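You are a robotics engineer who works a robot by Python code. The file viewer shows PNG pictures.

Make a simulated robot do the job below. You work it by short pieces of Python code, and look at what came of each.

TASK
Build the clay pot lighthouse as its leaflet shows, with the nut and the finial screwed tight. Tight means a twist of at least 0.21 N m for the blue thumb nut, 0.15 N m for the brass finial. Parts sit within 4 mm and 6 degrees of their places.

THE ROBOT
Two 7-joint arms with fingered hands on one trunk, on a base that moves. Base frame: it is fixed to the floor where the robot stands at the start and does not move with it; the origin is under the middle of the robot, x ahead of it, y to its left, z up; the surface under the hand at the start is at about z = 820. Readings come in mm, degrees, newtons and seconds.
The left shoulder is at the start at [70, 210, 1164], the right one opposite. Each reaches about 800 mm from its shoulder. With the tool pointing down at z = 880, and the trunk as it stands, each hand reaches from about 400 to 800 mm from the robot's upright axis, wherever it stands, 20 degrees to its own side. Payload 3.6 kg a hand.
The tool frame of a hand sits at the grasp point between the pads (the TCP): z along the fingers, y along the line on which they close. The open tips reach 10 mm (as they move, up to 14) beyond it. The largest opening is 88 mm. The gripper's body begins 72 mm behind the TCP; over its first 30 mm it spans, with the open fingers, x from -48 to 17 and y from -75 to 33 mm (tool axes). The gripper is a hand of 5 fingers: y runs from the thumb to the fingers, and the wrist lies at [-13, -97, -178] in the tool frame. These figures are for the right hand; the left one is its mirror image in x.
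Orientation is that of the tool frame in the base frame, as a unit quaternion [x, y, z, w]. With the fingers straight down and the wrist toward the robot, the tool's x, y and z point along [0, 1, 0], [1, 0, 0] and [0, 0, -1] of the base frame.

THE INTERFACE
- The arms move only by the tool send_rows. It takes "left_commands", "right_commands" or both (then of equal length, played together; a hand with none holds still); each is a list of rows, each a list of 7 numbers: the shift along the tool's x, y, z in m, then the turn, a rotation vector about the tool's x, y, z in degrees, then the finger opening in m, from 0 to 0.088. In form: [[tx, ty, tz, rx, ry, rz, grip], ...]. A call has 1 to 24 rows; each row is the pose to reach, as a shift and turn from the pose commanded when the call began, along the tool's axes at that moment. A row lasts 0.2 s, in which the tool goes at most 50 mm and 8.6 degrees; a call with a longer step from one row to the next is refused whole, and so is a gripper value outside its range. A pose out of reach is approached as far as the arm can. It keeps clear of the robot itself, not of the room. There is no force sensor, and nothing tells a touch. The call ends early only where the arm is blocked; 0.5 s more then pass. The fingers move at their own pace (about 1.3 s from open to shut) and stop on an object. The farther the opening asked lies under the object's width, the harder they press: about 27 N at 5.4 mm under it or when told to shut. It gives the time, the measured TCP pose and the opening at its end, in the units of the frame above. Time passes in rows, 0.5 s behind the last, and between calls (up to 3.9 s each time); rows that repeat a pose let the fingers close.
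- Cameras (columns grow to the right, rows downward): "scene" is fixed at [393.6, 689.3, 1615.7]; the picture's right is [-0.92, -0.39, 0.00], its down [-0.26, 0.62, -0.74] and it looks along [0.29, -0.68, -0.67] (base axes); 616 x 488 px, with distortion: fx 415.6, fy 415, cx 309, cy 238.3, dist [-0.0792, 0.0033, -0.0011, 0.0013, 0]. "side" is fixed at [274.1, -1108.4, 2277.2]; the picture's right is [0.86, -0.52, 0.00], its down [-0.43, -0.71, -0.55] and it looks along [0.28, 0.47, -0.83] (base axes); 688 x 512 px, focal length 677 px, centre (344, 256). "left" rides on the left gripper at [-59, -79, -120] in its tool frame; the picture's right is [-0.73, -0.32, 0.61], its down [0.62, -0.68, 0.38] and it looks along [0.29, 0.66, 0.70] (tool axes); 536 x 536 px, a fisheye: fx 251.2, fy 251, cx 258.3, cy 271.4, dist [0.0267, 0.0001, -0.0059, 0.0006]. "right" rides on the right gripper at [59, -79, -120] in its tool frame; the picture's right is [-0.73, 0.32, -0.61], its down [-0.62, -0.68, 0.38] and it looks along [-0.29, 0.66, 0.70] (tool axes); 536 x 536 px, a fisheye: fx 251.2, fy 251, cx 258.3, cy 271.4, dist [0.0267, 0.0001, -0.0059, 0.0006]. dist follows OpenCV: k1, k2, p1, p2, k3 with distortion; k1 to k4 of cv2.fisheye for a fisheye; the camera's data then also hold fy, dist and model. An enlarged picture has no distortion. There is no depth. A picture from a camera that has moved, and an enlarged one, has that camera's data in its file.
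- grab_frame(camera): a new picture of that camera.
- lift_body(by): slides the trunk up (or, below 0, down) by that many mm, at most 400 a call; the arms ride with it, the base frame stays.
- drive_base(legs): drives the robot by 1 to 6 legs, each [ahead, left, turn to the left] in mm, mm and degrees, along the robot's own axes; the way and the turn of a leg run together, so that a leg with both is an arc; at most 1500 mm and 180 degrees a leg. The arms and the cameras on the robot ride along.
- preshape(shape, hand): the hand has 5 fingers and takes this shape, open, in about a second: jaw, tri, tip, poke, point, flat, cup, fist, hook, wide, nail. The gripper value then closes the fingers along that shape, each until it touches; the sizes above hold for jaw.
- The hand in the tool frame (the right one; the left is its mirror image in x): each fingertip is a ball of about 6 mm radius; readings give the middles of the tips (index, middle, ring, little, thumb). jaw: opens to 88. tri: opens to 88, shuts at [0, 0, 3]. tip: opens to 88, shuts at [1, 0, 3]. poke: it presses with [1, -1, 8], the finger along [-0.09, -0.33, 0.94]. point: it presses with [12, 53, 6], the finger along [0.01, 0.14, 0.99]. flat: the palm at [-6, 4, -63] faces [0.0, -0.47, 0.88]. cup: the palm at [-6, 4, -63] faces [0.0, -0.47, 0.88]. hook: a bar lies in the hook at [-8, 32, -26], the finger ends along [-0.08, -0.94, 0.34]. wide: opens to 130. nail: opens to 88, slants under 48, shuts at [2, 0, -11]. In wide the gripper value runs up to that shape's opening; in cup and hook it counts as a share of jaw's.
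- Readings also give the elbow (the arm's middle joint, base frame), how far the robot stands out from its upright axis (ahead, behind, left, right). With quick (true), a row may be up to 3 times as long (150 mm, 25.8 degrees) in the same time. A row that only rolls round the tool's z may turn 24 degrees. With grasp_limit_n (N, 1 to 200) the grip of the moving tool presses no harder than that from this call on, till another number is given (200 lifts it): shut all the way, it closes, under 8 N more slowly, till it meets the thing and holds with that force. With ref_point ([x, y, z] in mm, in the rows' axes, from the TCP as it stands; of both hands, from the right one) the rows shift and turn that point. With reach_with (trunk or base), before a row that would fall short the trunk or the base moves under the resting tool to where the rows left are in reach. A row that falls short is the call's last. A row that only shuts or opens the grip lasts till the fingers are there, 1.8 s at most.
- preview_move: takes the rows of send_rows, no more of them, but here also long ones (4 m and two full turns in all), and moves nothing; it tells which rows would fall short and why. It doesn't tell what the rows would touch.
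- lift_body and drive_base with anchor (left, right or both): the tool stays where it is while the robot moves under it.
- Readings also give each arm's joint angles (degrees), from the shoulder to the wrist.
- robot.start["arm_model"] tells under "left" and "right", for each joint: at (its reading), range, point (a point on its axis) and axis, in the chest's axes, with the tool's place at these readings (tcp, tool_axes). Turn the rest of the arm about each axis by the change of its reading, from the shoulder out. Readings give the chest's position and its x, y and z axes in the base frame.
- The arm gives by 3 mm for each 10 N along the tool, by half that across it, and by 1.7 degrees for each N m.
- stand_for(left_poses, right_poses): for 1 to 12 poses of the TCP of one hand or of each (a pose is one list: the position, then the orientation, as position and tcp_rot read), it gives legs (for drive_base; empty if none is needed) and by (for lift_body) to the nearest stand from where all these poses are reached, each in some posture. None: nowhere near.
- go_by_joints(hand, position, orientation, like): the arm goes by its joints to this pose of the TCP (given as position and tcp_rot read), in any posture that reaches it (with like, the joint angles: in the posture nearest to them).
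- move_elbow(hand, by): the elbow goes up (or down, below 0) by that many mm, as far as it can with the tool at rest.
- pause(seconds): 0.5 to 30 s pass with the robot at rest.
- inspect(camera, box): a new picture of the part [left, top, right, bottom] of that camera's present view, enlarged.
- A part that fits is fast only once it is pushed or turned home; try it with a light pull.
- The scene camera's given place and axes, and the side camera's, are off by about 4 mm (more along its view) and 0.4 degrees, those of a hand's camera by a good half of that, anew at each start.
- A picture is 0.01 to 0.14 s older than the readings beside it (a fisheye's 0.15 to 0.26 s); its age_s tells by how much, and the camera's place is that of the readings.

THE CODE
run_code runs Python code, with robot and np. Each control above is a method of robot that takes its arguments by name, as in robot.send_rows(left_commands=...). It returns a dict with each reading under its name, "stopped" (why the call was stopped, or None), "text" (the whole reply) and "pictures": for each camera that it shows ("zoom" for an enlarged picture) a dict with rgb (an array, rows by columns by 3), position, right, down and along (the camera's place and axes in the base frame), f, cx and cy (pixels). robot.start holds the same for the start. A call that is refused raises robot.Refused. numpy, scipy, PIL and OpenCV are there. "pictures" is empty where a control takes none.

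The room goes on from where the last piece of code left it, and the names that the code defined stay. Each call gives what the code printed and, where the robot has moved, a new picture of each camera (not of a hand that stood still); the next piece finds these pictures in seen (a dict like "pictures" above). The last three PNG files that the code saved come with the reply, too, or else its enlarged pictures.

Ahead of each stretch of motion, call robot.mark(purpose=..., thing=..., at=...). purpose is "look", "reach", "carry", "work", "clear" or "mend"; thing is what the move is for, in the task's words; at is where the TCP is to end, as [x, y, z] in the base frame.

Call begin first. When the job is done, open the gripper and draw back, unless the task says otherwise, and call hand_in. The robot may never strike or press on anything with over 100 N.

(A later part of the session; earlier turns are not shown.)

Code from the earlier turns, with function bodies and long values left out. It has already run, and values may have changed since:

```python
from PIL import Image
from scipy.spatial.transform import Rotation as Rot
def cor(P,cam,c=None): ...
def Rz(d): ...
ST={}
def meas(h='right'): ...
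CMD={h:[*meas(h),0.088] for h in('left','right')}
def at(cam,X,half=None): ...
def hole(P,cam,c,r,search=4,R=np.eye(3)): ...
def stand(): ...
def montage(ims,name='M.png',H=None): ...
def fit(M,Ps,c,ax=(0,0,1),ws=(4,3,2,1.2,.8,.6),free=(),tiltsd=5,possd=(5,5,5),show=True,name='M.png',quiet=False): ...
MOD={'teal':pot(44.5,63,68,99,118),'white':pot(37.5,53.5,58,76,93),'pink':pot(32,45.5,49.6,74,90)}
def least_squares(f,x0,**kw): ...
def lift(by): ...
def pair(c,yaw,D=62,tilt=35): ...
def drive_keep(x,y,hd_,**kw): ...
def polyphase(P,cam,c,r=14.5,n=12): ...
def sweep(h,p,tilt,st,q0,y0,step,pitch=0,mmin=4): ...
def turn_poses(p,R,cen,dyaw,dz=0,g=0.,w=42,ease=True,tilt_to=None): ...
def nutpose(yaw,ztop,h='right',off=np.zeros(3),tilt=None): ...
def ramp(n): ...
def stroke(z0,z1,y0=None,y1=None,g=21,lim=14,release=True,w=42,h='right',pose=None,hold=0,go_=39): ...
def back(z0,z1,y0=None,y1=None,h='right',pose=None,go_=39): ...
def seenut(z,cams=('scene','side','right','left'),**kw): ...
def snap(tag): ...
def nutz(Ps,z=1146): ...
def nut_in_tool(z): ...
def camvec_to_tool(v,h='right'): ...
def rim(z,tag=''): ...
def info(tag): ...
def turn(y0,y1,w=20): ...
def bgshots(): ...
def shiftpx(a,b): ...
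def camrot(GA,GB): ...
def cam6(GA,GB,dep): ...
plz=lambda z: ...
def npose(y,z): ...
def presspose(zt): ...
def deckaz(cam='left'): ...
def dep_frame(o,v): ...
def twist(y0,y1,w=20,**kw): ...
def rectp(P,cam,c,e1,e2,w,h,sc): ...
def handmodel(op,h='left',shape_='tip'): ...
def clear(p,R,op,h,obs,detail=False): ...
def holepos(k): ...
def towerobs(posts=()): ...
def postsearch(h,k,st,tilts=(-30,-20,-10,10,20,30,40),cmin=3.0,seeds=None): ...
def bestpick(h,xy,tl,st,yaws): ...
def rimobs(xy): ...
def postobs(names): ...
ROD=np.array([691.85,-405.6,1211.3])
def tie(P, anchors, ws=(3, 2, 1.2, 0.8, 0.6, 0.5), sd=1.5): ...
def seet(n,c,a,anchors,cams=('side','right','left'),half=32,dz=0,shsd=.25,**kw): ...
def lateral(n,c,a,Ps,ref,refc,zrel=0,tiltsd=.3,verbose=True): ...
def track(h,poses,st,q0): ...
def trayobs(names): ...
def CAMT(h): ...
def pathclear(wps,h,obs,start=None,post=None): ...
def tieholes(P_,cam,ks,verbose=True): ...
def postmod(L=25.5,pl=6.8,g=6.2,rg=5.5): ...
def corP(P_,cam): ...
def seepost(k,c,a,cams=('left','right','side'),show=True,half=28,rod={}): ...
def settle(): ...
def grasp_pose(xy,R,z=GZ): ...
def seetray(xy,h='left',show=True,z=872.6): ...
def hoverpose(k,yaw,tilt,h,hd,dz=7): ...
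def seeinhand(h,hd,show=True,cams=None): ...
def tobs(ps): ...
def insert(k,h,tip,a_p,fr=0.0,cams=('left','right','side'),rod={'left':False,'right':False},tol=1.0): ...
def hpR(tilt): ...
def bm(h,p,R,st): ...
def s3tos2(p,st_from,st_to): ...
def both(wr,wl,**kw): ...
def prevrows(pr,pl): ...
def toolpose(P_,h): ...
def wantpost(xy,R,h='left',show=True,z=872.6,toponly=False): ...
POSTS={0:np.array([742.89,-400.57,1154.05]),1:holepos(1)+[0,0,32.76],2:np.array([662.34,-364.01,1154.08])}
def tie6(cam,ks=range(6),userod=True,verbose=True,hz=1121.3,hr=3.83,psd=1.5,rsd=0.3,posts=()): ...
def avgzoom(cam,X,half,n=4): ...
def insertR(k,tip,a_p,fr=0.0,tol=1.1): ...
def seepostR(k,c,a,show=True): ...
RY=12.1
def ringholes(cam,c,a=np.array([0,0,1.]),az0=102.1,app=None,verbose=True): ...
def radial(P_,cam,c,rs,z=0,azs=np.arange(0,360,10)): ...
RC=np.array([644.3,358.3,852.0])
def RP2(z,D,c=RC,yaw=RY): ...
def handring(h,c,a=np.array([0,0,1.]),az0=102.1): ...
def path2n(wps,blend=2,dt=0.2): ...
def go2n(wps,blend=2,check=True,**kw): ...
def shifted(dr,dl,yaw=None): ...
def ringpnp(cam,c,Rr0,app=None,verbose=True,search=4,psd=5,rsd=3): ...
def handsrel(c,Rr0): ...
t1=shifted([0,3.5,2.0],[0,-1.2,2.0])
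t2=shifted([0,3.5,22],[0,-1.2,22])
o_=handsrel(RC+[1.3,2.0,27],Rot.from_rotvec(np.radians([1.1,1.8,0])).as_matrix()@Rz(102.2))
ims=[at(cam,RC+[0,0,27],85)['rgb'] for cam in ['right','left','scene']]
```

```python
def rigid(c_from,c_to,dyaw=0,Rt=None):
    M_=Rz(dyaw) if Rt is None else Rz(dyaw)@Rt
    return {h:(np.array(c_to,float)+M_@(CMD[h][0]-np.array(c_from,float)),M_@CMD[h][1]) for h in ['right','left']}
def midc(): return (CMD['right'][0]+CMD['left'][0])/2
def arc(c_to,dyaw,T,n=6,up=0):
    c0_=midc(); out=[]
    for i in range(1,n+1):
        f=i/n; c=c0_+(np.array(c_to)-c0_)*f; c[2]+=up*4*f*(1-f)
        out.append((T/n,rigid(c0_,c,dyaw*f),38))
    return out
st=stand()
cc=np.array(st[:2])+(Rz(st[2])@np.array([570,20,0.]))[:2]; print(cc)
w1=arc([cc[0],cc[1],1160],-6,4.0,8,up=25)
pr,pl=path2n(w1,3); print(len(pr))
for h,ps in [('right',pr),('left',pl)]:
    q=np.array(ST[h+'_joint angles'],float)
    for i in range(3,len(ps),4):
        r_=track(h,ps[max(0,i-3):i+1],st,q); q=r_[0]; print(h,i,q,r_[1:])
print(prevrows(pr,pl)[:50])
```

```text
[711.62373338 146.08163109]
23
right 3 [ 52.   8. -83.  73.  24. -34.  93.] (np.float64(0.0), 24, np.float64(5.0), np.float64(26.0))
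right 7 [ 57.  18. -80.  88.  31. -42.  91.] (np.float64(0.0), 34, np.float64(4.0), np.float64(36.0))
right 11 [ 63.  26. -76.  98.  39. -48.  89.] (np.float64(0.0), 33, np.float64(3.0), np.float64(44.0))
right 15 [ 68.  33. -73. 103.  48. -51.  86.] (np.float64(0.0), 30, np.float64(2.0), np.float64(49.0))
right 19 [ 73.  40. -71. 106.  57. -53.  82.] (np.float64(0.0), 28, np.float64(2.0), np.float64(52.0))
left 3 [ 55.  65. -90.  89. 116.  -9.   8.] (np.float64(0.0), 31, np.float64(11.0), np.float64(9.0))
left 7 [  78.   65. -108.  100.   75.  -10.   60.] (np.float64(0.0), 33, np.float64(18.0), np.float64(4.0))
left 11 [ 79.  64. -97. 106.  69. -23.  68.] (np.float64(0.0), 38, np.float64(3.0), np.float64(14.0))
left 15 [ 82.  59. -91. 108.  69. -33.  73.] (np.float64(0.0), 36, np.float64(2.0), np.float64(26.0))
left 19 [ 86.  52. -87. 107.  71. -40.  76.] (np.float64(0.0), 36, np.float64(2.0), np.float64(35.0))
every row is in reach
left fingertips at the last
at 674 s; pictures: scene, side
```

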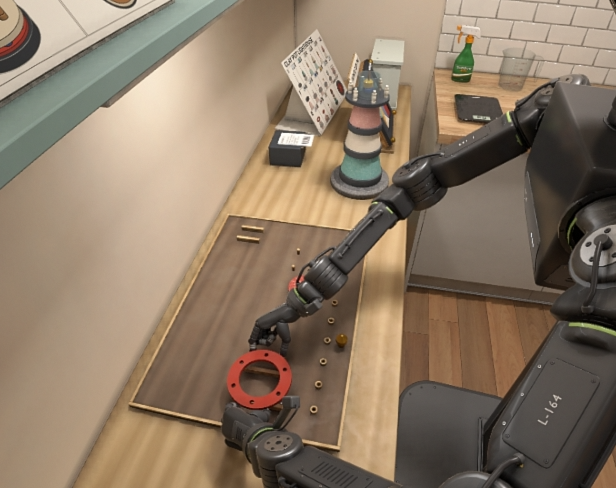

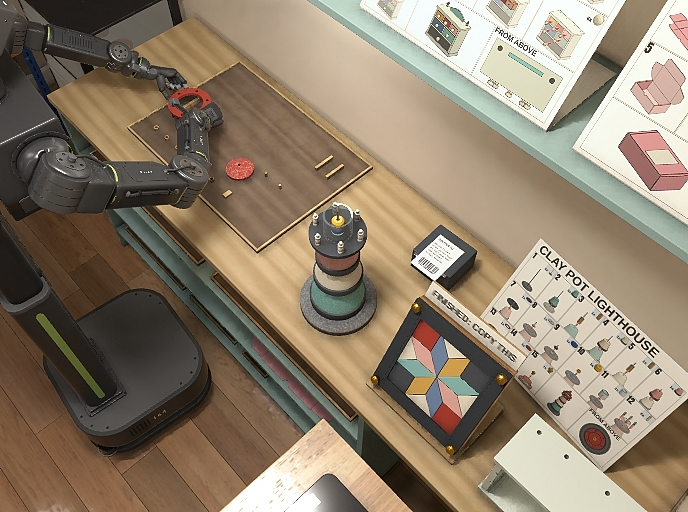

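```python
def via(pts,v=100):
    c0_=midc(); out=[]; last=c0_; 
    for c,dy in pts:
        c=np.array(c,float); n=max(1,int(np.linalg.norm(c-last)/60)); 
        ly=out[-1][3] if out else 0
        for i in range(1,n+1):
            ci=last+(c-last)*i/n; yi=ly+(dy-ly)*i/n
            out.append((np.linalg.norm(c-last)/n/v,rigid(c0_,ci,yi),38,yi))
        last=c
    return out
c0_=midc()
for name,pts in [('a',[(c0_+[0,0,200],0),((690,250,1160),-3),((cc[0],cc[1],1165),-6)]),
                 ('b',[(c0_+[40,20,160],6),((715,300,1150),6),((cc[0],cc[1],1165),-6)]),
                 ('c',[(c0_+[50,0,120],8),((730,280,1130),8),((cc[0],cc[1],1165),-6)]),
                 ('d',[(c0_+[0,0,150],-10),((680,250,1130),-12),((cc[0],cc[1],1165),-6)])]:
    pr,pl=path2n(via(pts),3); print(name,len(pr))
    q=np.array(ST['left_joint angles'],float); row=[]
    for i in range(3,len(pl),4):
        r_=track('left',pl[max(0,i-3):i+1],st,q); q=r_[0]; row.append((q[4],q[5],float(r_[3]),float(r_[4])))
    print('  ',[tuple(int(x) for x in t) for t in row])
    print('  R',track('right',pr,st,np.array(ST['right_joint angles'],float)))
```

```text
a 27
   [(121, -13, 7, 13), (105, -17, 6, 13), (97, -26, 3, 19), (87, -35, 4, 29), (81, -43, 3, 37), (73, -46, 3, 44)]
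  R (array([ 76.,  42., -72., 106.,  62., -53.,  81.]), np.float64(0.0), 23, np.float64(4.0), np.float64(26.0))
b 27
   [(120, -12, 8, 12), (100, -16, 8, 12), (86, -25, 5, 18), (78, -36, 3, 28), (75, -42, 2, 38), (72, -45, 3, 43)]
  R (array([ 79.,  43., -76., 106.,  62., -51.,  82.]), np.float64(0.0), 23, np.float64(4.0), np.float64(25.0))
c 26
   [(118, -9, 10, 9), (76, -9, 20, 4), (68, -22, 3, 12), (68, -34, 3, 25), (70, -40, 2, 36), (71, -43, 2, 41)]
  R (array([ 82.,  43., -79., 106.,  63., -49.,  84.]), np.float64(0.0), 23, np.float64(7.0), np.float64(25.0))
d 25
   [(124, -19, 4, 14), (118, -29, 3, 21), (106, -35, 5, 32), (95, -41, 4, 36), (82, -45, 6, 43), (69, -50, 5, 46)]
  R (array([ 75.,  42., -70., 106.,  61., -54.,  80.]), np.float64(0.0), 15, np.float64(5.0), np.float64(26.0))
at 674 s; pictures: none, as the robot has not moved
```

```python
w1=via([(c0_+[0,0,150],-10),((680,250,1130),-12),((cc[0],cc[1],1165),-12)],v=105)
pr,pl=path2n(w1,3); print(len(pr))
ringc=o_['right'][0]*0.5+o_['left'][0]*0.5; RREL=ringc-midc(); RR0=o_['right'][1].copy(); Y0_=RY
go2n(w1,3); settle()
def ringguess():
    R_=CMD['right'][1]; yw=np.degrees(np.arctan2(R_[1,1],R_[0,1]))
    return midc()+Rz(yw-Y0_)@RREL, Rz(yw-Y0_)@RR0
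o_=handsrel(*ringguess())
```

```text
24
right t 680.0 pos [ 711.    91.1 1165.7] err [0.3 1.5 1.7] rot err [-0.31 -0.   -0.1 ] open 38.2 q [68.4, 39.7, -61.4, 111.1, 51.3, -64.0, 87.9] chest z 1285.2 stopped None
left t 680.0 pos [ 711.   204.5 1166.4] err [-1.5  2.   0.4] rot err [ 0.05 -0.1  -0.15] open 37.6 q [91.9, 49.1, -90.8, 101.3, 84.8, -38.2, 62.3] chest z 1285.2 stopped None
right [0, 1, 2, 3, 4, 5] c [ 709.45  147.54 1185.57] tilt [ 1.71 -0.87] az 89.61 rms 0.005
  tcp [  0.81 -57.03 -16.47] tips [[25.9, -54.9, -18.1], [-24.4, -55.5, -19.0]] r [60.7 60.6]
left [0, 1, 2, 3, 4, 5] c [ 711.34  147.49 1183.81] tilt [ 1.63 -0.81] az 89.67 rms 0.006
  tcp [  0.1   54.95 -16.79] tips [[25.4, 53.0, -18.5], [-24.4, 53.3, -19.4]] r [58.8 58.7]
at 680 s; pictures: scene, right, left, side, 2060_zoom.png, 2061_zoom.png, 2062_zoom.png
```

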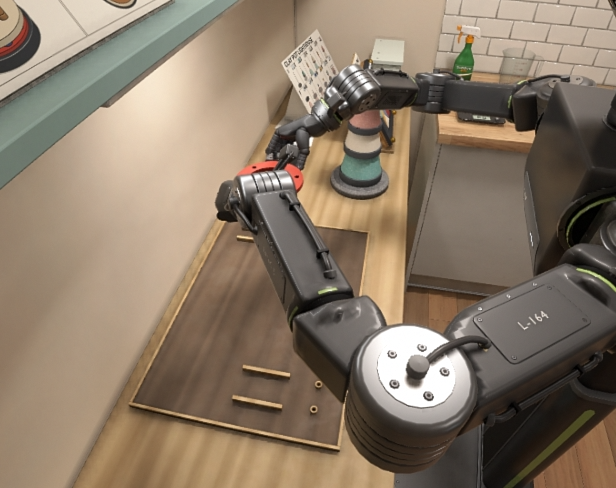

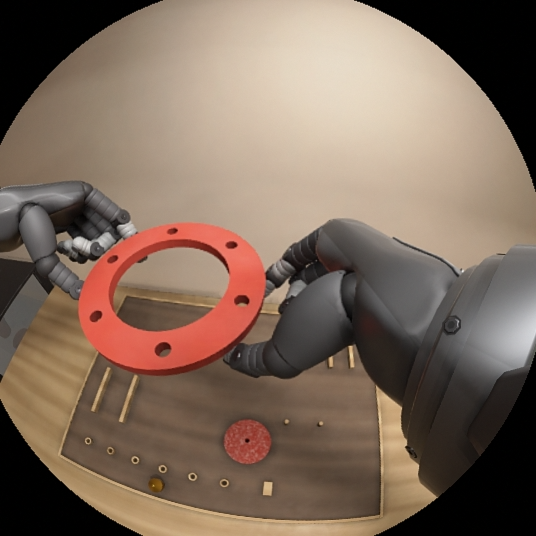

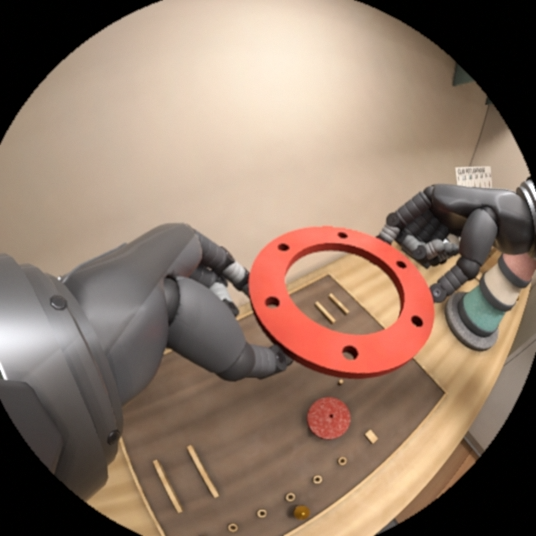

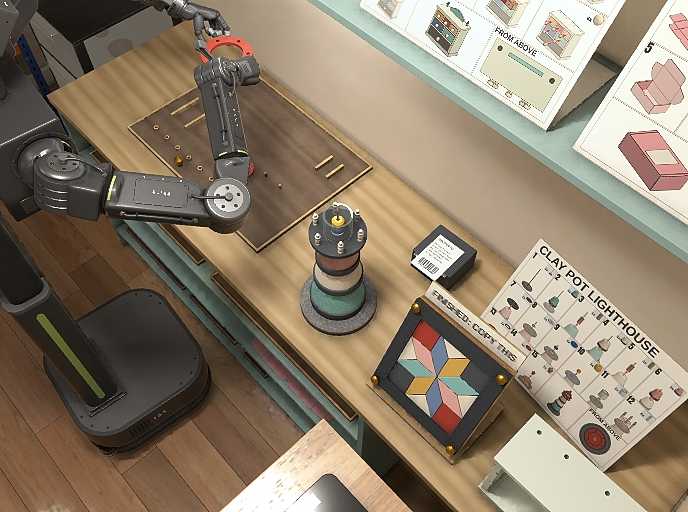

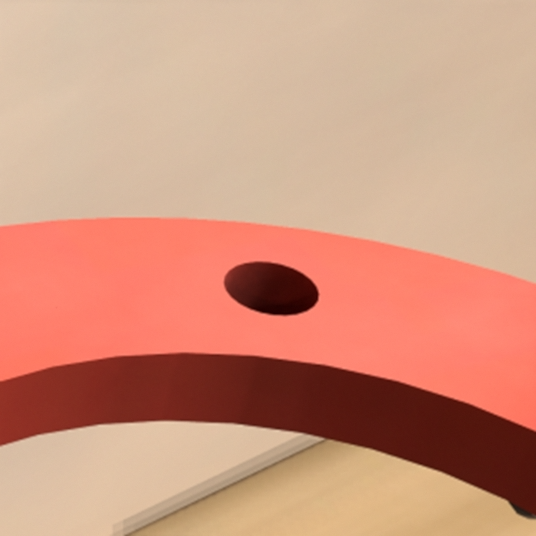

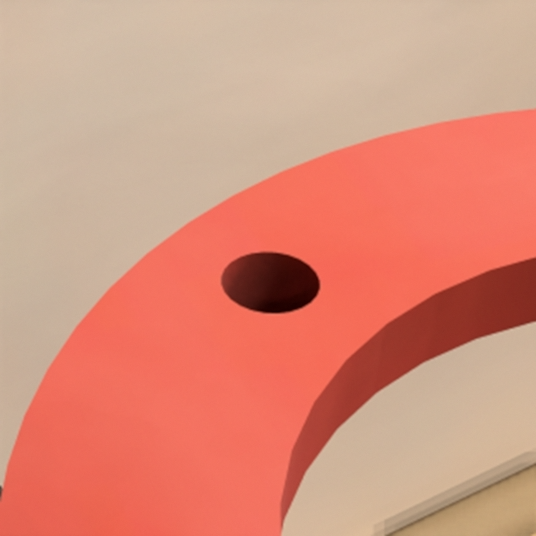

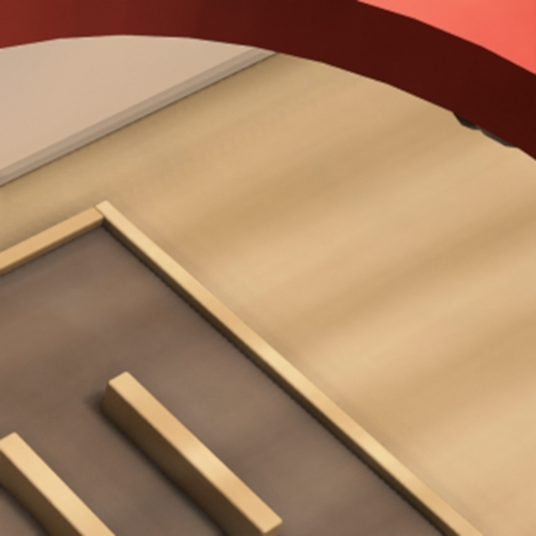

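```python
print(ST['right_elbow'],ST['left_elbow'])
lift(80)
drive_keep(156,-84,-14.7); settle()
print(stand())
o_=handsrel(*ringguess())
for h in o_: print(h,'tcp(view)-cmd',(o_[h][2]-CMD[h][0]).round(1),'meas-cmd',(meas(h)[0]-CMD[h][0]).round(1))
```

```text
[496.5, -286.1, 1205.6] [383.7, 513.5, 1290.6]
right t 682.1 pos [ 711.9   90.9 1246.1] err [1.2 1.3 2.1] rot err [-0.23 -0.08 -0.13] open 38.2 q [68.6, 39.7, -61.3, 111.0, 51.5, -64.2, 87.8] chest z 1365.0 stopped None
drive [  20. -140.] -21.3 -> [159.6, -81.6, -14.7] None
left t 687.7 pos [ 735.6 -152.6 1246.1] err [-4.5 -0.4  0.1] rot err [-0.02 -0.25 -0.22] open 37.6 q [92.4, 49.1, -91.1, 101.3, 85.1, -38.2, 62.3] chest z 1364.3 stopped None
right t 687.7 pos [ 694.  -256.9 1246.2] err [-3.5 -0.2  2.2] rot err [-0.2   0.05 -0.04] open 38.2 q [68.6, 39.7, -61.3, 111.2, 51.5, -64.2, 87.9] chest z 1364.3 stopped None
(159.4, -82.2, -14.7, 1365.0)
right [0, 1, 2, 3, 4, 5] c [ 715.09 -205.41 1263.53] tilt [ 1.33 -1.44] az 68.32 rms 0.002
  tcp [  0.87 -56.83 -16.69] tips [[25.9, -54.7, -18.3], [-24.4, -55.3, -19.2]] r [60.5 60.4]
left [0, 1, 2, 3, 4, 5] c [ 716.19 -205.4  1263.42] tilt [ 1.37 -1.37] az 68.41 rms 0.006
  tcp [  0.11  54.91 -16.87] tips [[25.4, 52.9, -18.6], [-24.4, 53.3, -19.5]] r [58.7 58.6]
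right tcp(view)-cmd [-2.9 -1.4  2. ] meas-cmd [-3.3 -0.7  2.1]
left tcp(view)-cmd [-4.  -1.8  1.3] meas-cmd [-4.4 -0.9  0. ]
at 688 s; pictures: scene, right, left, side, 2082_zoom.png, 2083_zoom.png, 2084_zoom.png
```

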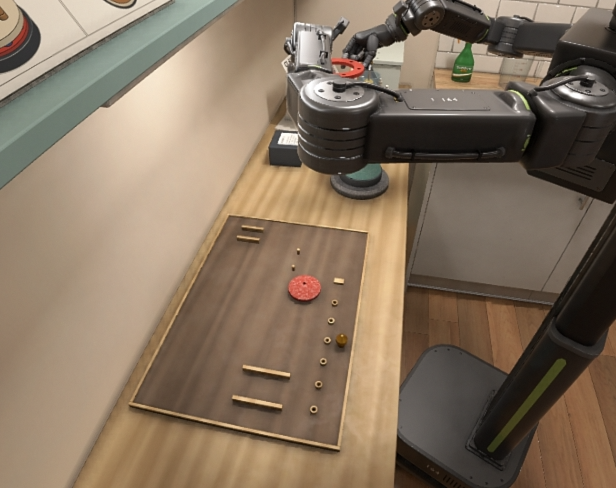

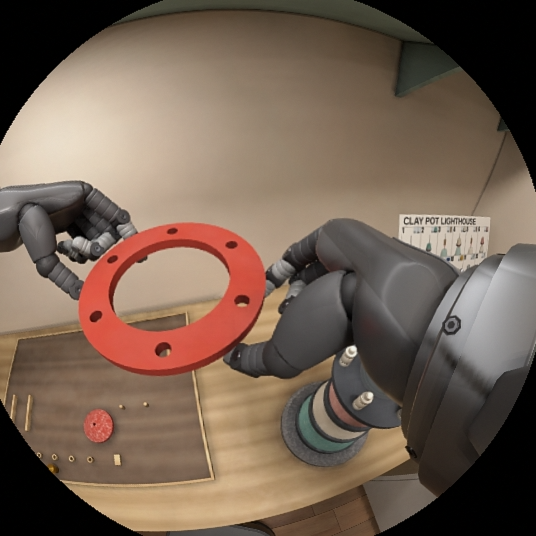

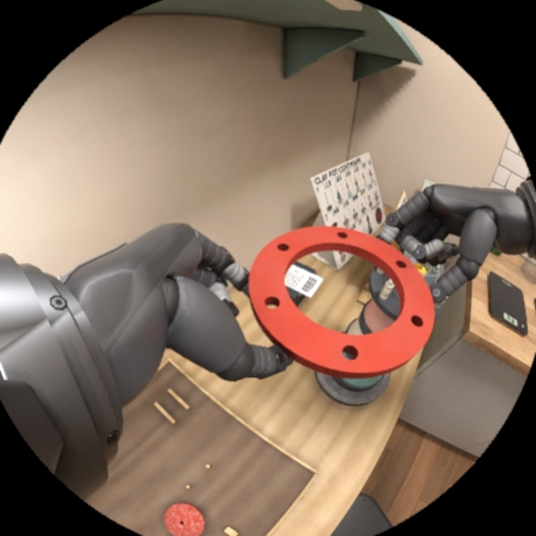

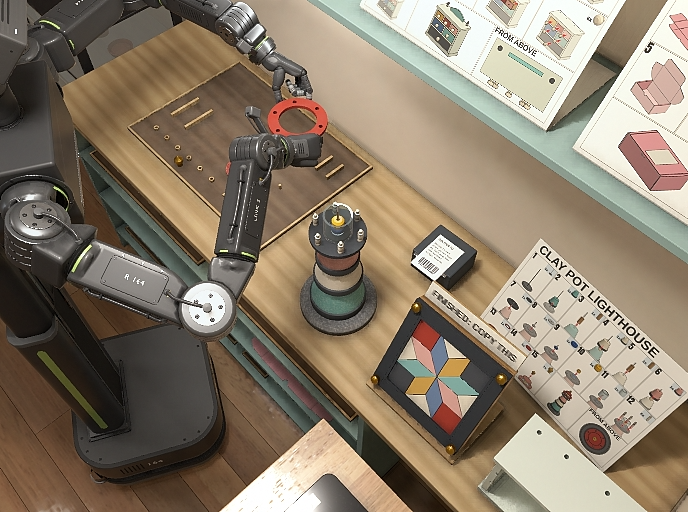

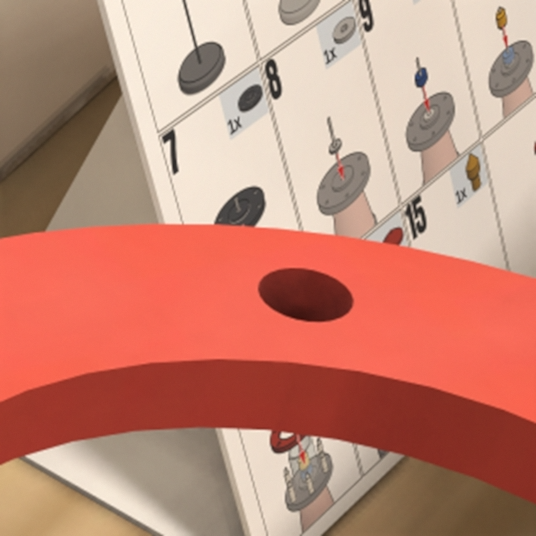

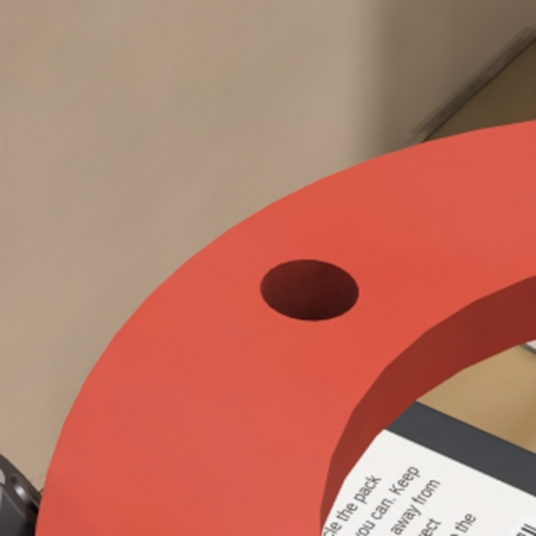

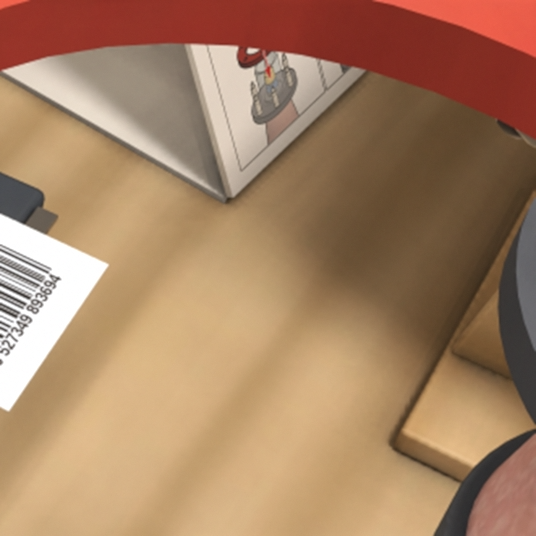

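```python
def ringavg(o_):
    c=np.mean([v[0] for v in o_.values()],0); R=Rot.from_matrix([v[1] for v in o_.values()]).mean().as_matrix(); return c,R
rc_,rR_=ringavg(o_)
def ringmove(rc_,rR_,c_to,az=65.7,ft=1.0):
    Rd=Rz(az)@rR_.T
    if ft<1:
        tl=Rot.from_rotvec(np.cross(rR_[:,2],[0,0,1.])*ft).as_matrix(); R2=tl@rR_
        Rd=Rz(az-np.degrees(np.arctan2(R2[1,0],R2[0,0])))@tl
    return {h:(np.array(c_to,float)+Rd@(CMD[h][0]-rc_),Rd@CMD[h][1]) for h in ['right','left']}
ctr=np.array([ROD[0],ROD[1],0])
A_=ringmove(rc_,rR_,ctr+[1.0,1.0,1260]); B_=ringmove(rc_,rR_,ctr+[1.0,1.0,1188])
w_=[(2.2,A_,38),(1.2,B_,38)]
pr,pl=path2n(w_,2)
for h,ps in [('right',pr),('left',pl)]: print(h,np.array([clear(p,R,38,h,towerobs(range(6)),True) for p,R,g in ps]).min(0),track(h,ps,stand(),np.array(ST[h+'_joint angles'],float)))
go2n(w_,2); settle()
RINGG=(ctr+[0,0,1188],Rz(65.7))
o_=handsrel(*RINGG)
ims=[at(cam,ctr+[0,0,1165],80)['rgb'] for cam in ['right','left','side']]; montage(ims,'M.png',H=620)
```

```text
right [19.6 24.7 39.5 68.2 79.8 69.1 24.  13.7 22.1] (array([ 61.,  63., -65., 100.,  73., -38.,  58.]), np.float64(0.0), 19, np.float64(4.0), np.float64(38.0))
left [24.6 52.6 39.9 27.1 14.  29.2 75.  99.5 74.5] (array([ 80.,  15., -88.,  76.,  64., -35.,  75.]), np.float64(0.0), 38, np.float64(3.0), np.float64(35.0))
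right t 693.1 pos [ 669.6 -457.1 1173.3] err [-3.1 -1.6  3.9] rot err [-0.08  0.2  -0.01] open 38.2 q [55.5, 63.3, -56.8, 101.9, 70.9, -41.6, 58.0] chest z 1364.1 stopped None
left t 693.1 pos [ 715.  -353.9 1169.7] err [-5.2 -0.9 -0.1] rot err [-0.02 -0.35 -0.01] open 37.6 q [84.1, 15.5, -94.0, 78.5, 63.1, -31.9, 80.9] chest z 1364.1 stopped None
right [0, 1, 2, 3, 4, 5] c [ 691.75 -404.36 1189.63] tilt [0.49 0.68] az 65.93 rms 0.005
  tcp [  1.21 -56.58 -16.88] tips [[26.3, -54.5, -18.4], [-24.0, -54.9, -19.4]] r [60.5 60. ]
left [0, 1, 2, 3, 4, 5] c [ 693.11 -404.83 1189.24] tilt [0.47 0.67] az 65.90 rms 0.008
  tcp [ 4.000e-02  5.519e+01 -1.678e+01] tips [[25.3, 53.2, -18.4], [-24.5, 53.7, -19.5]] r [58.9 59. ]
at 694 s; pictures: scene, right, left, side, M.png
```

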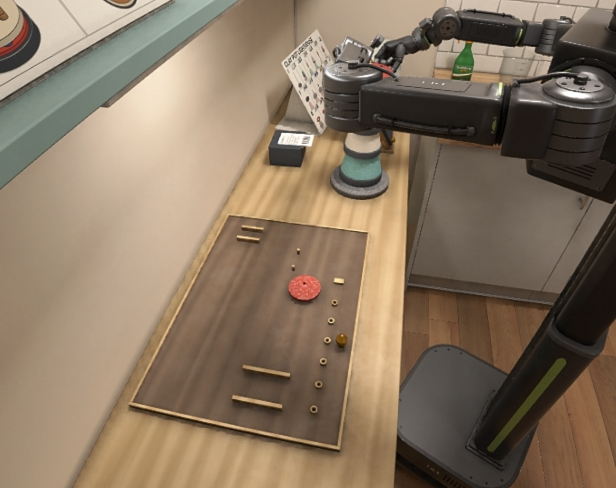

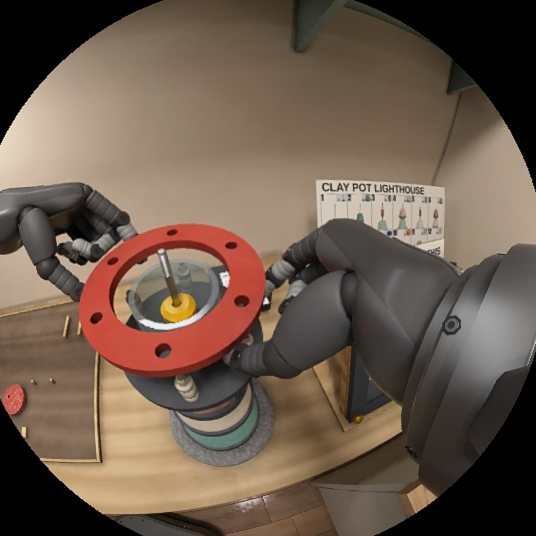

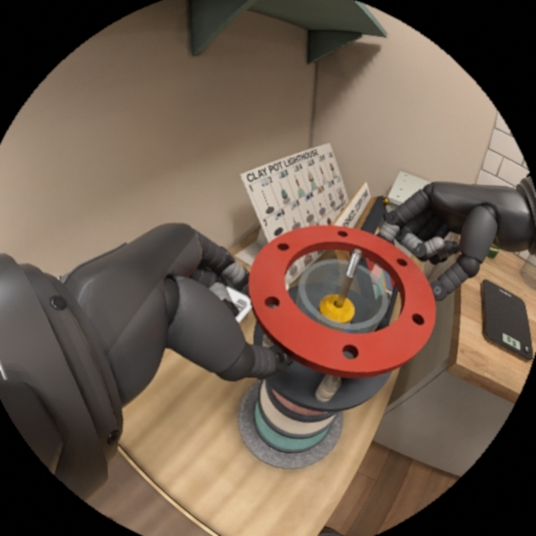

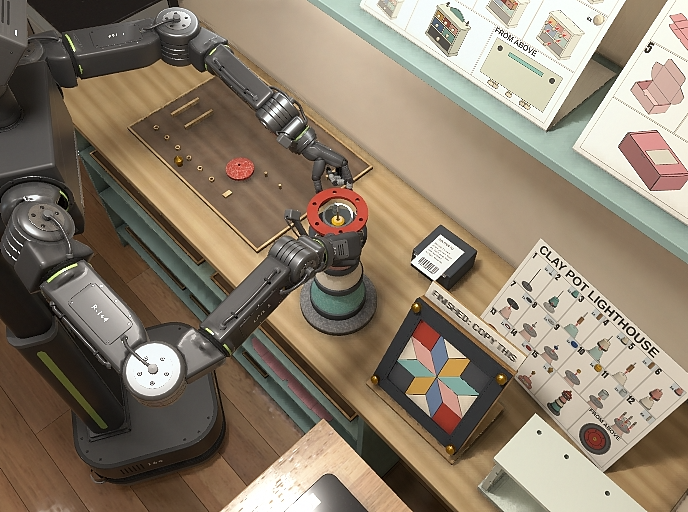

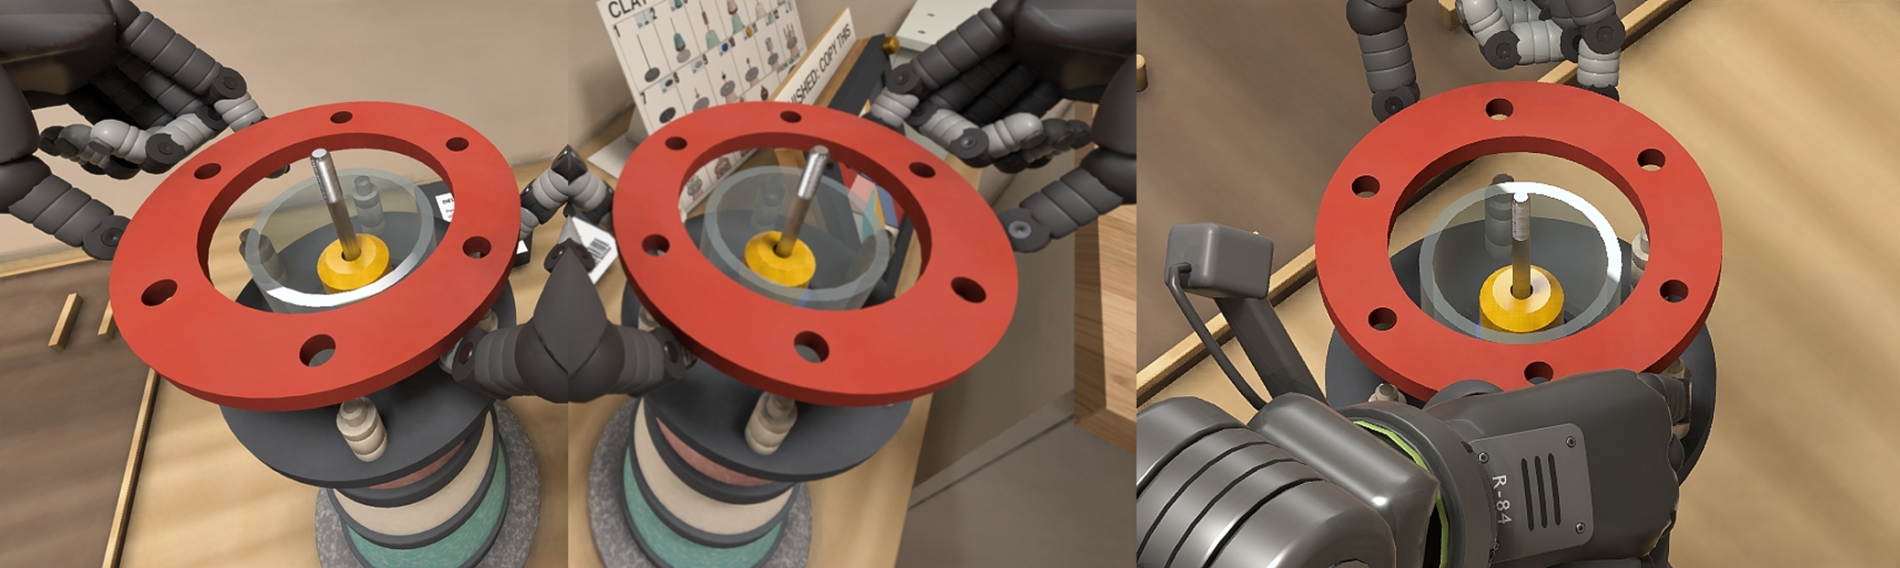

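```python
def mkapp(cam,c,R,cn,Rn):
    M_=Rn@R.T
    def app(P_):
        Q=dict(cor(P_,cam)); Q['position']=cn+M_@(np.array(Q['position'])-c)
        for a_ in ['right','down','along']: Q[a_]=M_@np.array(Q[a_])
        Q['cam']='none'; Q.pop('g',None); return Q
    return app
def towerinring(o_,parts,x0=None,show=True):
    cn,Rn=ringavg(o_); apps={h:mkapp(h,o_[h][0],o_[h][1],cn,Rn) for h in o_}
    piv=np.array([ROD[0],ROD[1],1154.]); x=np.zeros(6) if x0 is None else x0.copy()
    def T(x,X): return piv+x[:3]+Rot.from_rotvec(np.radians(x[3:])).apply(X-piv)
    pics={}
    for it in range(2):
        obs_=[]; ims=[]
        ax=Rot.from_rotvec(np.radians(x[3:])).apply([0,0,1.])
        for cam,pt_ in parts:
            if pt_=='rod': X=ROD.copy(); M_=dict(MOD['rod']); M_['sides']=[2,4]; off=-10; hf=24; w=0.5
            elif pt_=='boss': X=np.array([ROD[0],ROD[1],1125.3]); M_=dict(MOD['boss']); M_['edges']=[3]; off=-4; hf=70; w=0.7
            else: X=POSTS[pt_].copy(); M_=dict(MOD['post']); M_['edges']=[2,3,4,6,9,11]; M_['sides']=[2,4,7,10]; off=-18; hf=24; w=1
            if (cam,pt_) not in pics: pics[(cam,pt_)]=apps[cam](at(cam,X+[0,0,off],hf))
            Q=pics[(cam,pt_)]
            r_=fit(M_,[Q],T(x,X),ax,tiltsd=0.002,possd=(2,2,2) if it==0 else (1,1,1),ws=(3,2,1.2,0.8,0.6,0.4) if it==0 else (1.2,0.8,0.6,0.4),show=show and it==1,quiet=True)
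            if show and it==1: ims.append(np.array(Image.open('M.png')))
            obs_.append((cam,pt_,X+[0,0,off],r_[0]+ax*off,np.array(Q['position']),w))
        def res(x):
            out=[]
            for cam,pt_,X,Y,o,w in obs_:
                d=(Y-o)/np.linalg.norm(Y-o); v=T(x,X)-o; out+=list(w*(v-d*(v@d))/0.15)
            return np.array(out+list(x[:3]/3)+list(x[3:5]/0.3)+[x[5]/1.0])
        s=least_squares(res,x,loss='soft_l1',f_scale=1.5); x=s.x
    print('tower shift',x.round(2),[(c[0],p,round(float(np.linalg.norm(s.fun[3*i:3*i+3])*0.15/w),2)) for i,(c,p,_,_,_,w) in enumerate(obs_)])
    # ring in true tower frame
    Ri=Rot.from_rotvec(np.radians(x[3:])).as_matrix().T
    c=piv+Ri@(cn-piv-x[:3]); R=Ri@Rn
    print('ring vs tower: centre',(c-[ROD[0],ROD[1],0]).round(2),'tilt',np.degrees(R[:2,2]).round(2),'az %.2f'%np.degrees(np.arctan2(R[1,0],R[0,0])))
    print(' hole-peg',[((c+R@np.array([50.9*np.cos(np.radians(60*k)),50.9*np.sin(np.radians(60*k)),-7]))-POSTS[(k+1)%6]-[0,0,1.2]).round(1).tolist() for k in range(6)])
    if show: montage(ims,'M.png',H=420)
    return c,R,x
rc_,rR_,xT=towerinring(o_,[('right',3),('left',2),('right','rod'),('left','rod'),('right',0),('left',5),('right','boss'),('left','boss')])
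```

```text
tower shift [ 0.13 -0.37 -0.05 -0.03  0.26  0.01] [('r', 3, 0.08), ('l', 2, 0.11), ('r', 'rod', 0.19), ('l', 'rod', 0.19), ('r', 0, 0.14), ('l', 5, 0.12), ('r', 'boss', 0.05), ('l', 'boss', 0.09)]
ring vs tower: centre [2.90000e-01 1.36000e+00 1.18949e+03] tilt [0.22 0.65] az 65.90
 hole-peg [[0.1, 1.4, 26.6], [-0.1, 0.9, 26.9], [0.5, 1.1, 27.5], [0.2, 0.9, 27.8], [0.3, 1.4, 27.6], [-0.2, 1.5, 27.0]]
at 694 s; pictures: M.png
```

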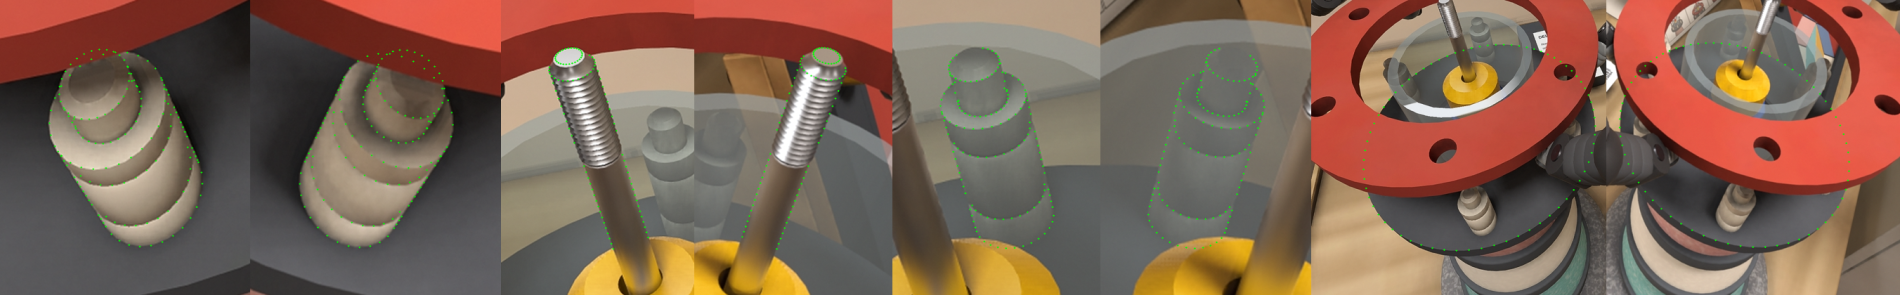

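```python
A_=ringmove(rc_,rR_,ctr+[0.1,0.15,1164.8],az=65.7)
go2n([(1.0,A_,38)],2); settle()
o_=handsrel(ctr+[0.2,0,1165],Rz(65.7))
rc_,rR_,xT=towerinring(o_,[('right','rod'),('left','rod'),('right',3),('left',2),('right','boss'),('left','boss')])
im1=np.array(Image.open('M.png'))
ims=[at(cam,ctr+[0,0,1155],75)['rgb'] for cam in ['right','left','side']]; montage(ims,'N.png',H=620)
```

```text
right t 695.6 pos [ 669.1 -457.1 1146.7] err [-3.3 -0.7  2.7] rot err [-0.28 -0.05 -0.2 ] open 38.2 q [51.9, 62.8, -57.5, 100.5, 69.0, -37.2, 57.9] chest z 1368.0 stopped None
left t 695.6 pos [ 715.2 -356.1 1146.7] err [-5.1 -2.   0.9] rot err [ 0.04  0.31 -0.36] open 37.6 q [82.5, 14.4, -96.2, 76.1, 63.2, -29.1, 80.0] chest z 1368.0 stopped None
right [0, 1, 2, 3, 4, 5] c [ 692.31 -407.53 1165.73] tilt [ 0.02 -0.63] az 65.87 rms 0.004
  tcp [  1.08 -57.19 -16.44] tips [[26.2, -55.3, -17.9], [-24.1, -55.4, -19.1]] r [61.1 60.5]
left [0, 1, 2, 3, 4, 5] c [ 692.38 -405.51 1163.74] tilt [ 0.1  -0.67] az 65.81 rms 0.005
  tcp [  0.25  55.67 -16.34] tips [[25.5, 53.4, -18.1], [-24.3, 54.3, -18.9]] r [59.2 59.5]
tower shift [ 0.53 -0.68 -0.09 -0.03  0.17 -0.07] [('r', 'rod', 0.19), ('l', 'rod', 0.2), ('r', 3, 0.04), ('l', 2, 0.15), ('r', 'boss', 0.07), ('l', 'boss', 0.06)]
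ring vs tower: centre [-7.00000e-02 -2.40000e-01  1.16482e+03] tilt [-0.11 -0.68] az 65.91
 hole-peg [[-0.2, -0.1, 3.2], [-0.4, -0.5, 3.0], [0.2, -0.3, 2.5], [-0.1, -0.5, 2.0], [-0.0, -0.0, 2.1], [-0.5, 0.1, 2.7]]
at 696 s; pictures: scene, right, left, side, M.png, N.png
```

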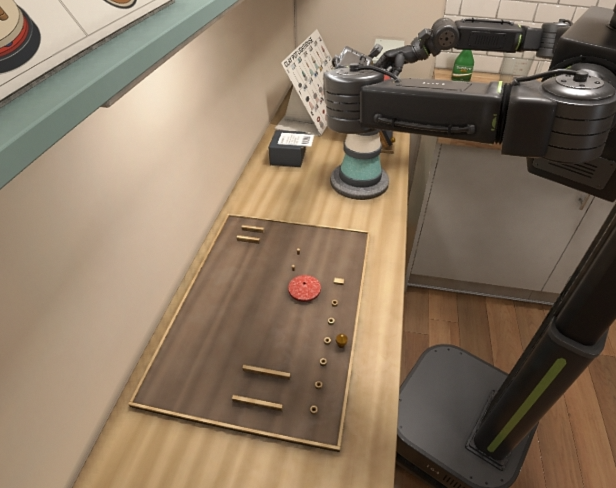

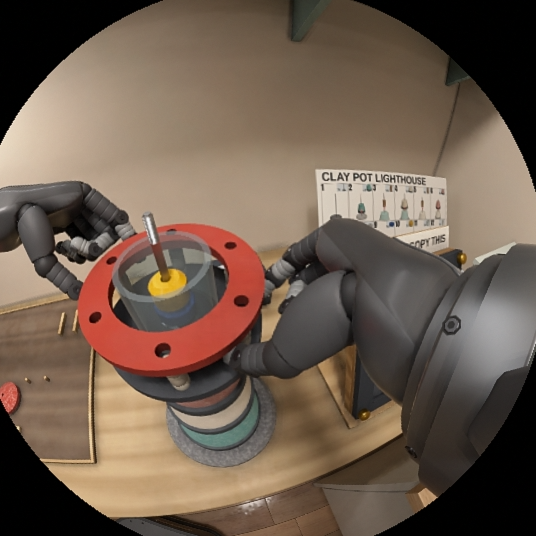

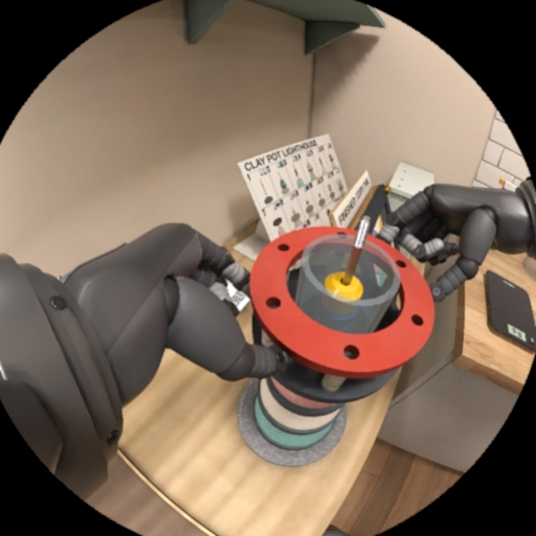

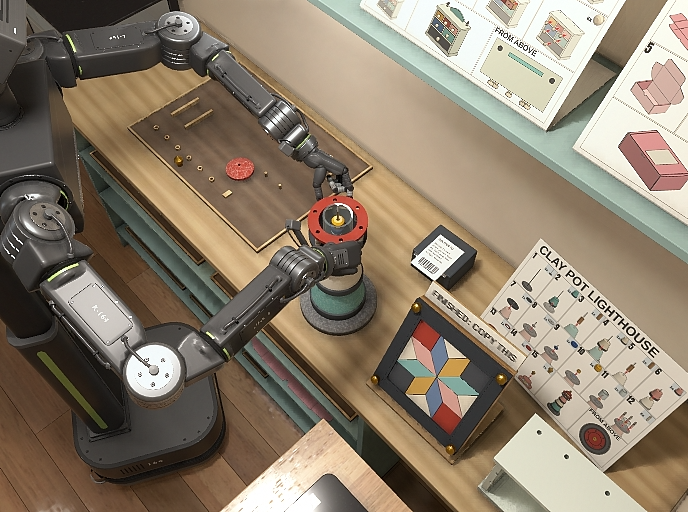

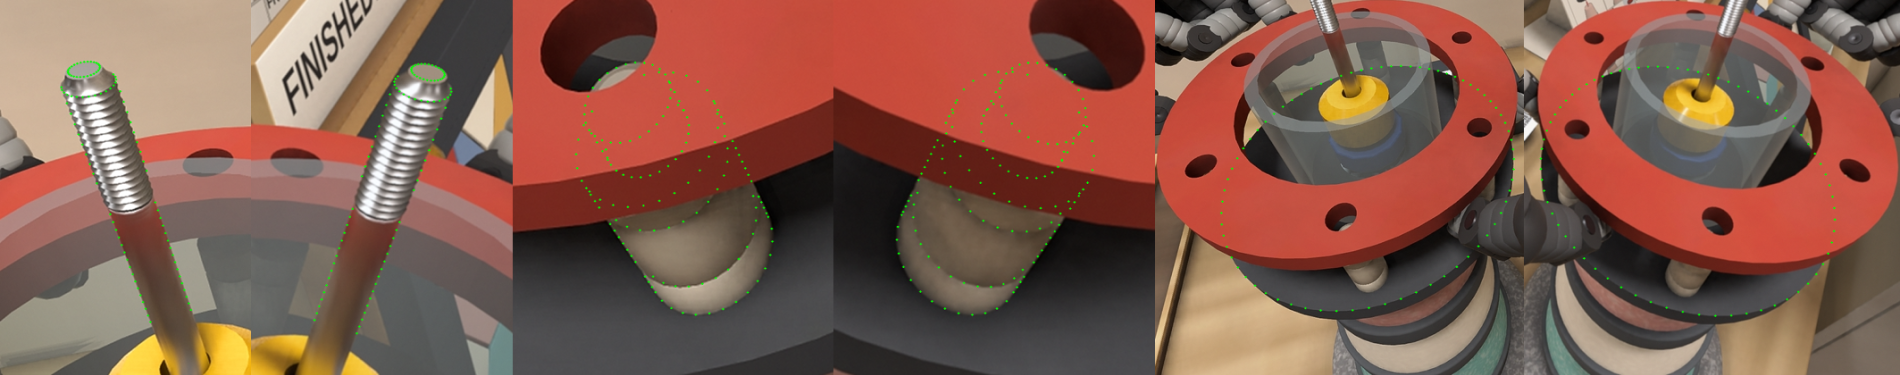

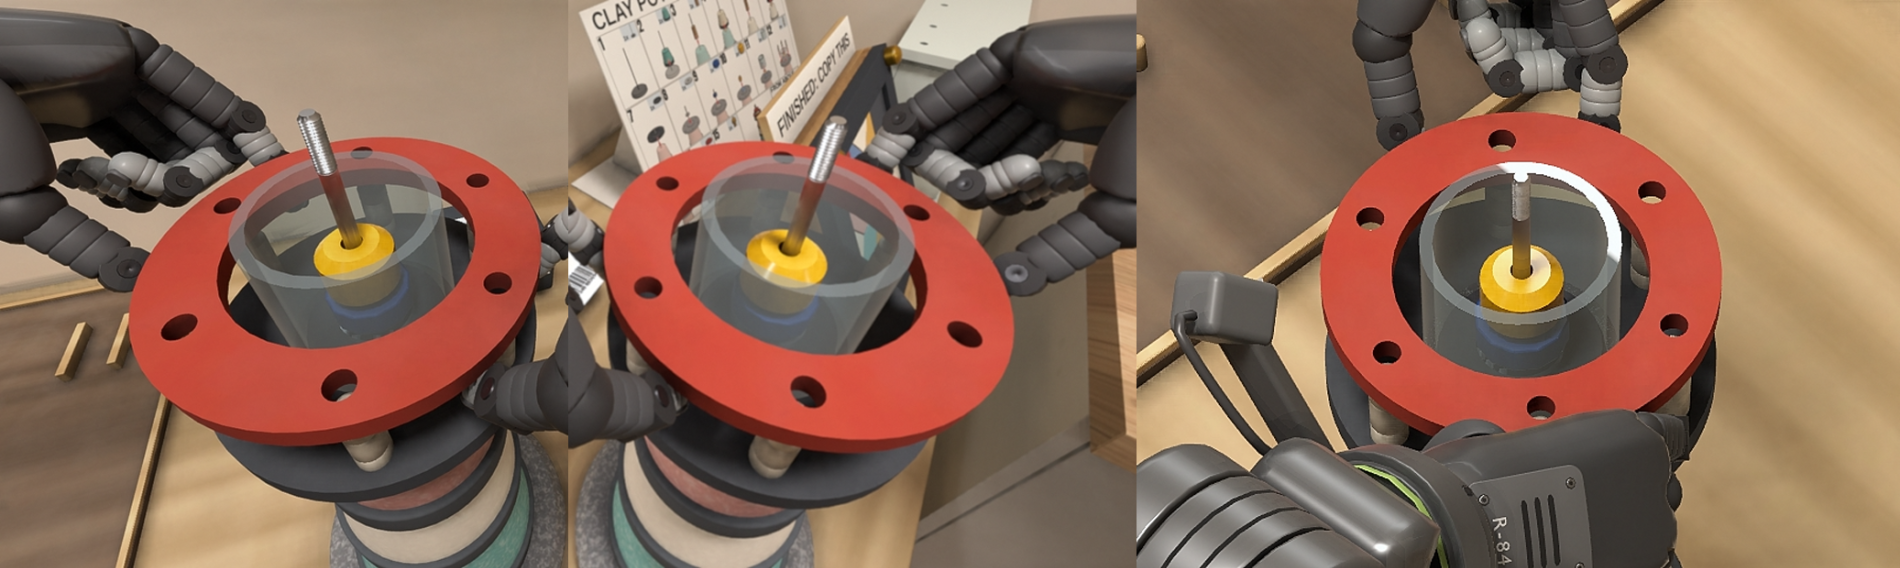

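```python
A_=ringmove(rc_,rR_,ctr+[0.1,0.1,1161.5],az=65.75,ft=0.6); B_=ringmove(rc_,rR_,ctr+[0.1,0.1,1153.3],az=65.75,ft=0.6)
go2n([(0.6,A_,38),(1.0,B_,38)],2); settle()
o_=handsrel(ctr+[0.2,0,1154.3],Rz(65.7))
rc_,rR_,xT=towerinring(o_,[('right','rod'),('left','rod'),('right',3),('left',2),('right','boss'),('left','boss')],show=False)
ims=[at(cam,ctr+[0,0,1150],75)['rgb'] for cam in ['right','left','side']]; montage(ims,'N.png',H=620)
```

```text
right t 698.2 pos [ 669.4 -457.6 1136.3] err [-3.  -1.5  3.4] rot err [ 0.13 -0.12 -0.03] open 38.2 q [50.9, 62.3, -57.8, 99.8, 68.4, -35.9, 57.6] chest z 1368.0 stopped None
left t 698.2 pos [ 715.7 -355.6 1134.2] err [-4.9 -1.6  0.3] rot err [ 0.03  0.02 -0.1 ] open 37.6 q [80.9, 14.1, -96.2, 75.1, 61.7, -27.8, 80.0] chest z 1368.0 stopped None
right [0, 1, 2, 3, 4, 5] c [ 691.27 -405.05 1155.16] tilt [-0.01 -0.09] az 65.74 rms 0.008
  tcp [  1.12 -56.67 -17.87] tips [[26.2, -54.7, -19.4], [-24.1, -54.9, -20.4]] r [60.6 60. ]
left [0, 1, 2, 3, 4, 5] c [ 691.25 -405.54 1154.18] tilt [ 0.17 -0.06] az 65.55 rms 0.016
  tcp [  0.54  55.48 -18.22] tips [[25.8, 53.4, -19.9], [-24.0, 54.0, -20.8]] r [59.3 59.1]
tower shift [-0.89  0.21 -0.52  0.03  0.23 -0.03] [('r', 'rod', 0.27), ('l', 'rod', 0.15), ('r', 3, 0.05), ('l', 2, 0.16), ('r', 'boss', 0.02), ('l', 'boss', 0.11)]
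ring vs tower: centre [3.00000e-01 9.00000e-02 1.15519e+03] tilt [-0.15 -0.04] az 65.67
 hole-peg [[0.3, 0.1, -7.0], [0.1, -0.1, -7.1], [0.6, 0.1, -7.1], [0.1, -0.2, -7.2], [0.2, 0.1, -7.0], [-0.1, 0.1, -6.9]]
at 699 s; pictures: scene, right, left, side, N.png
```

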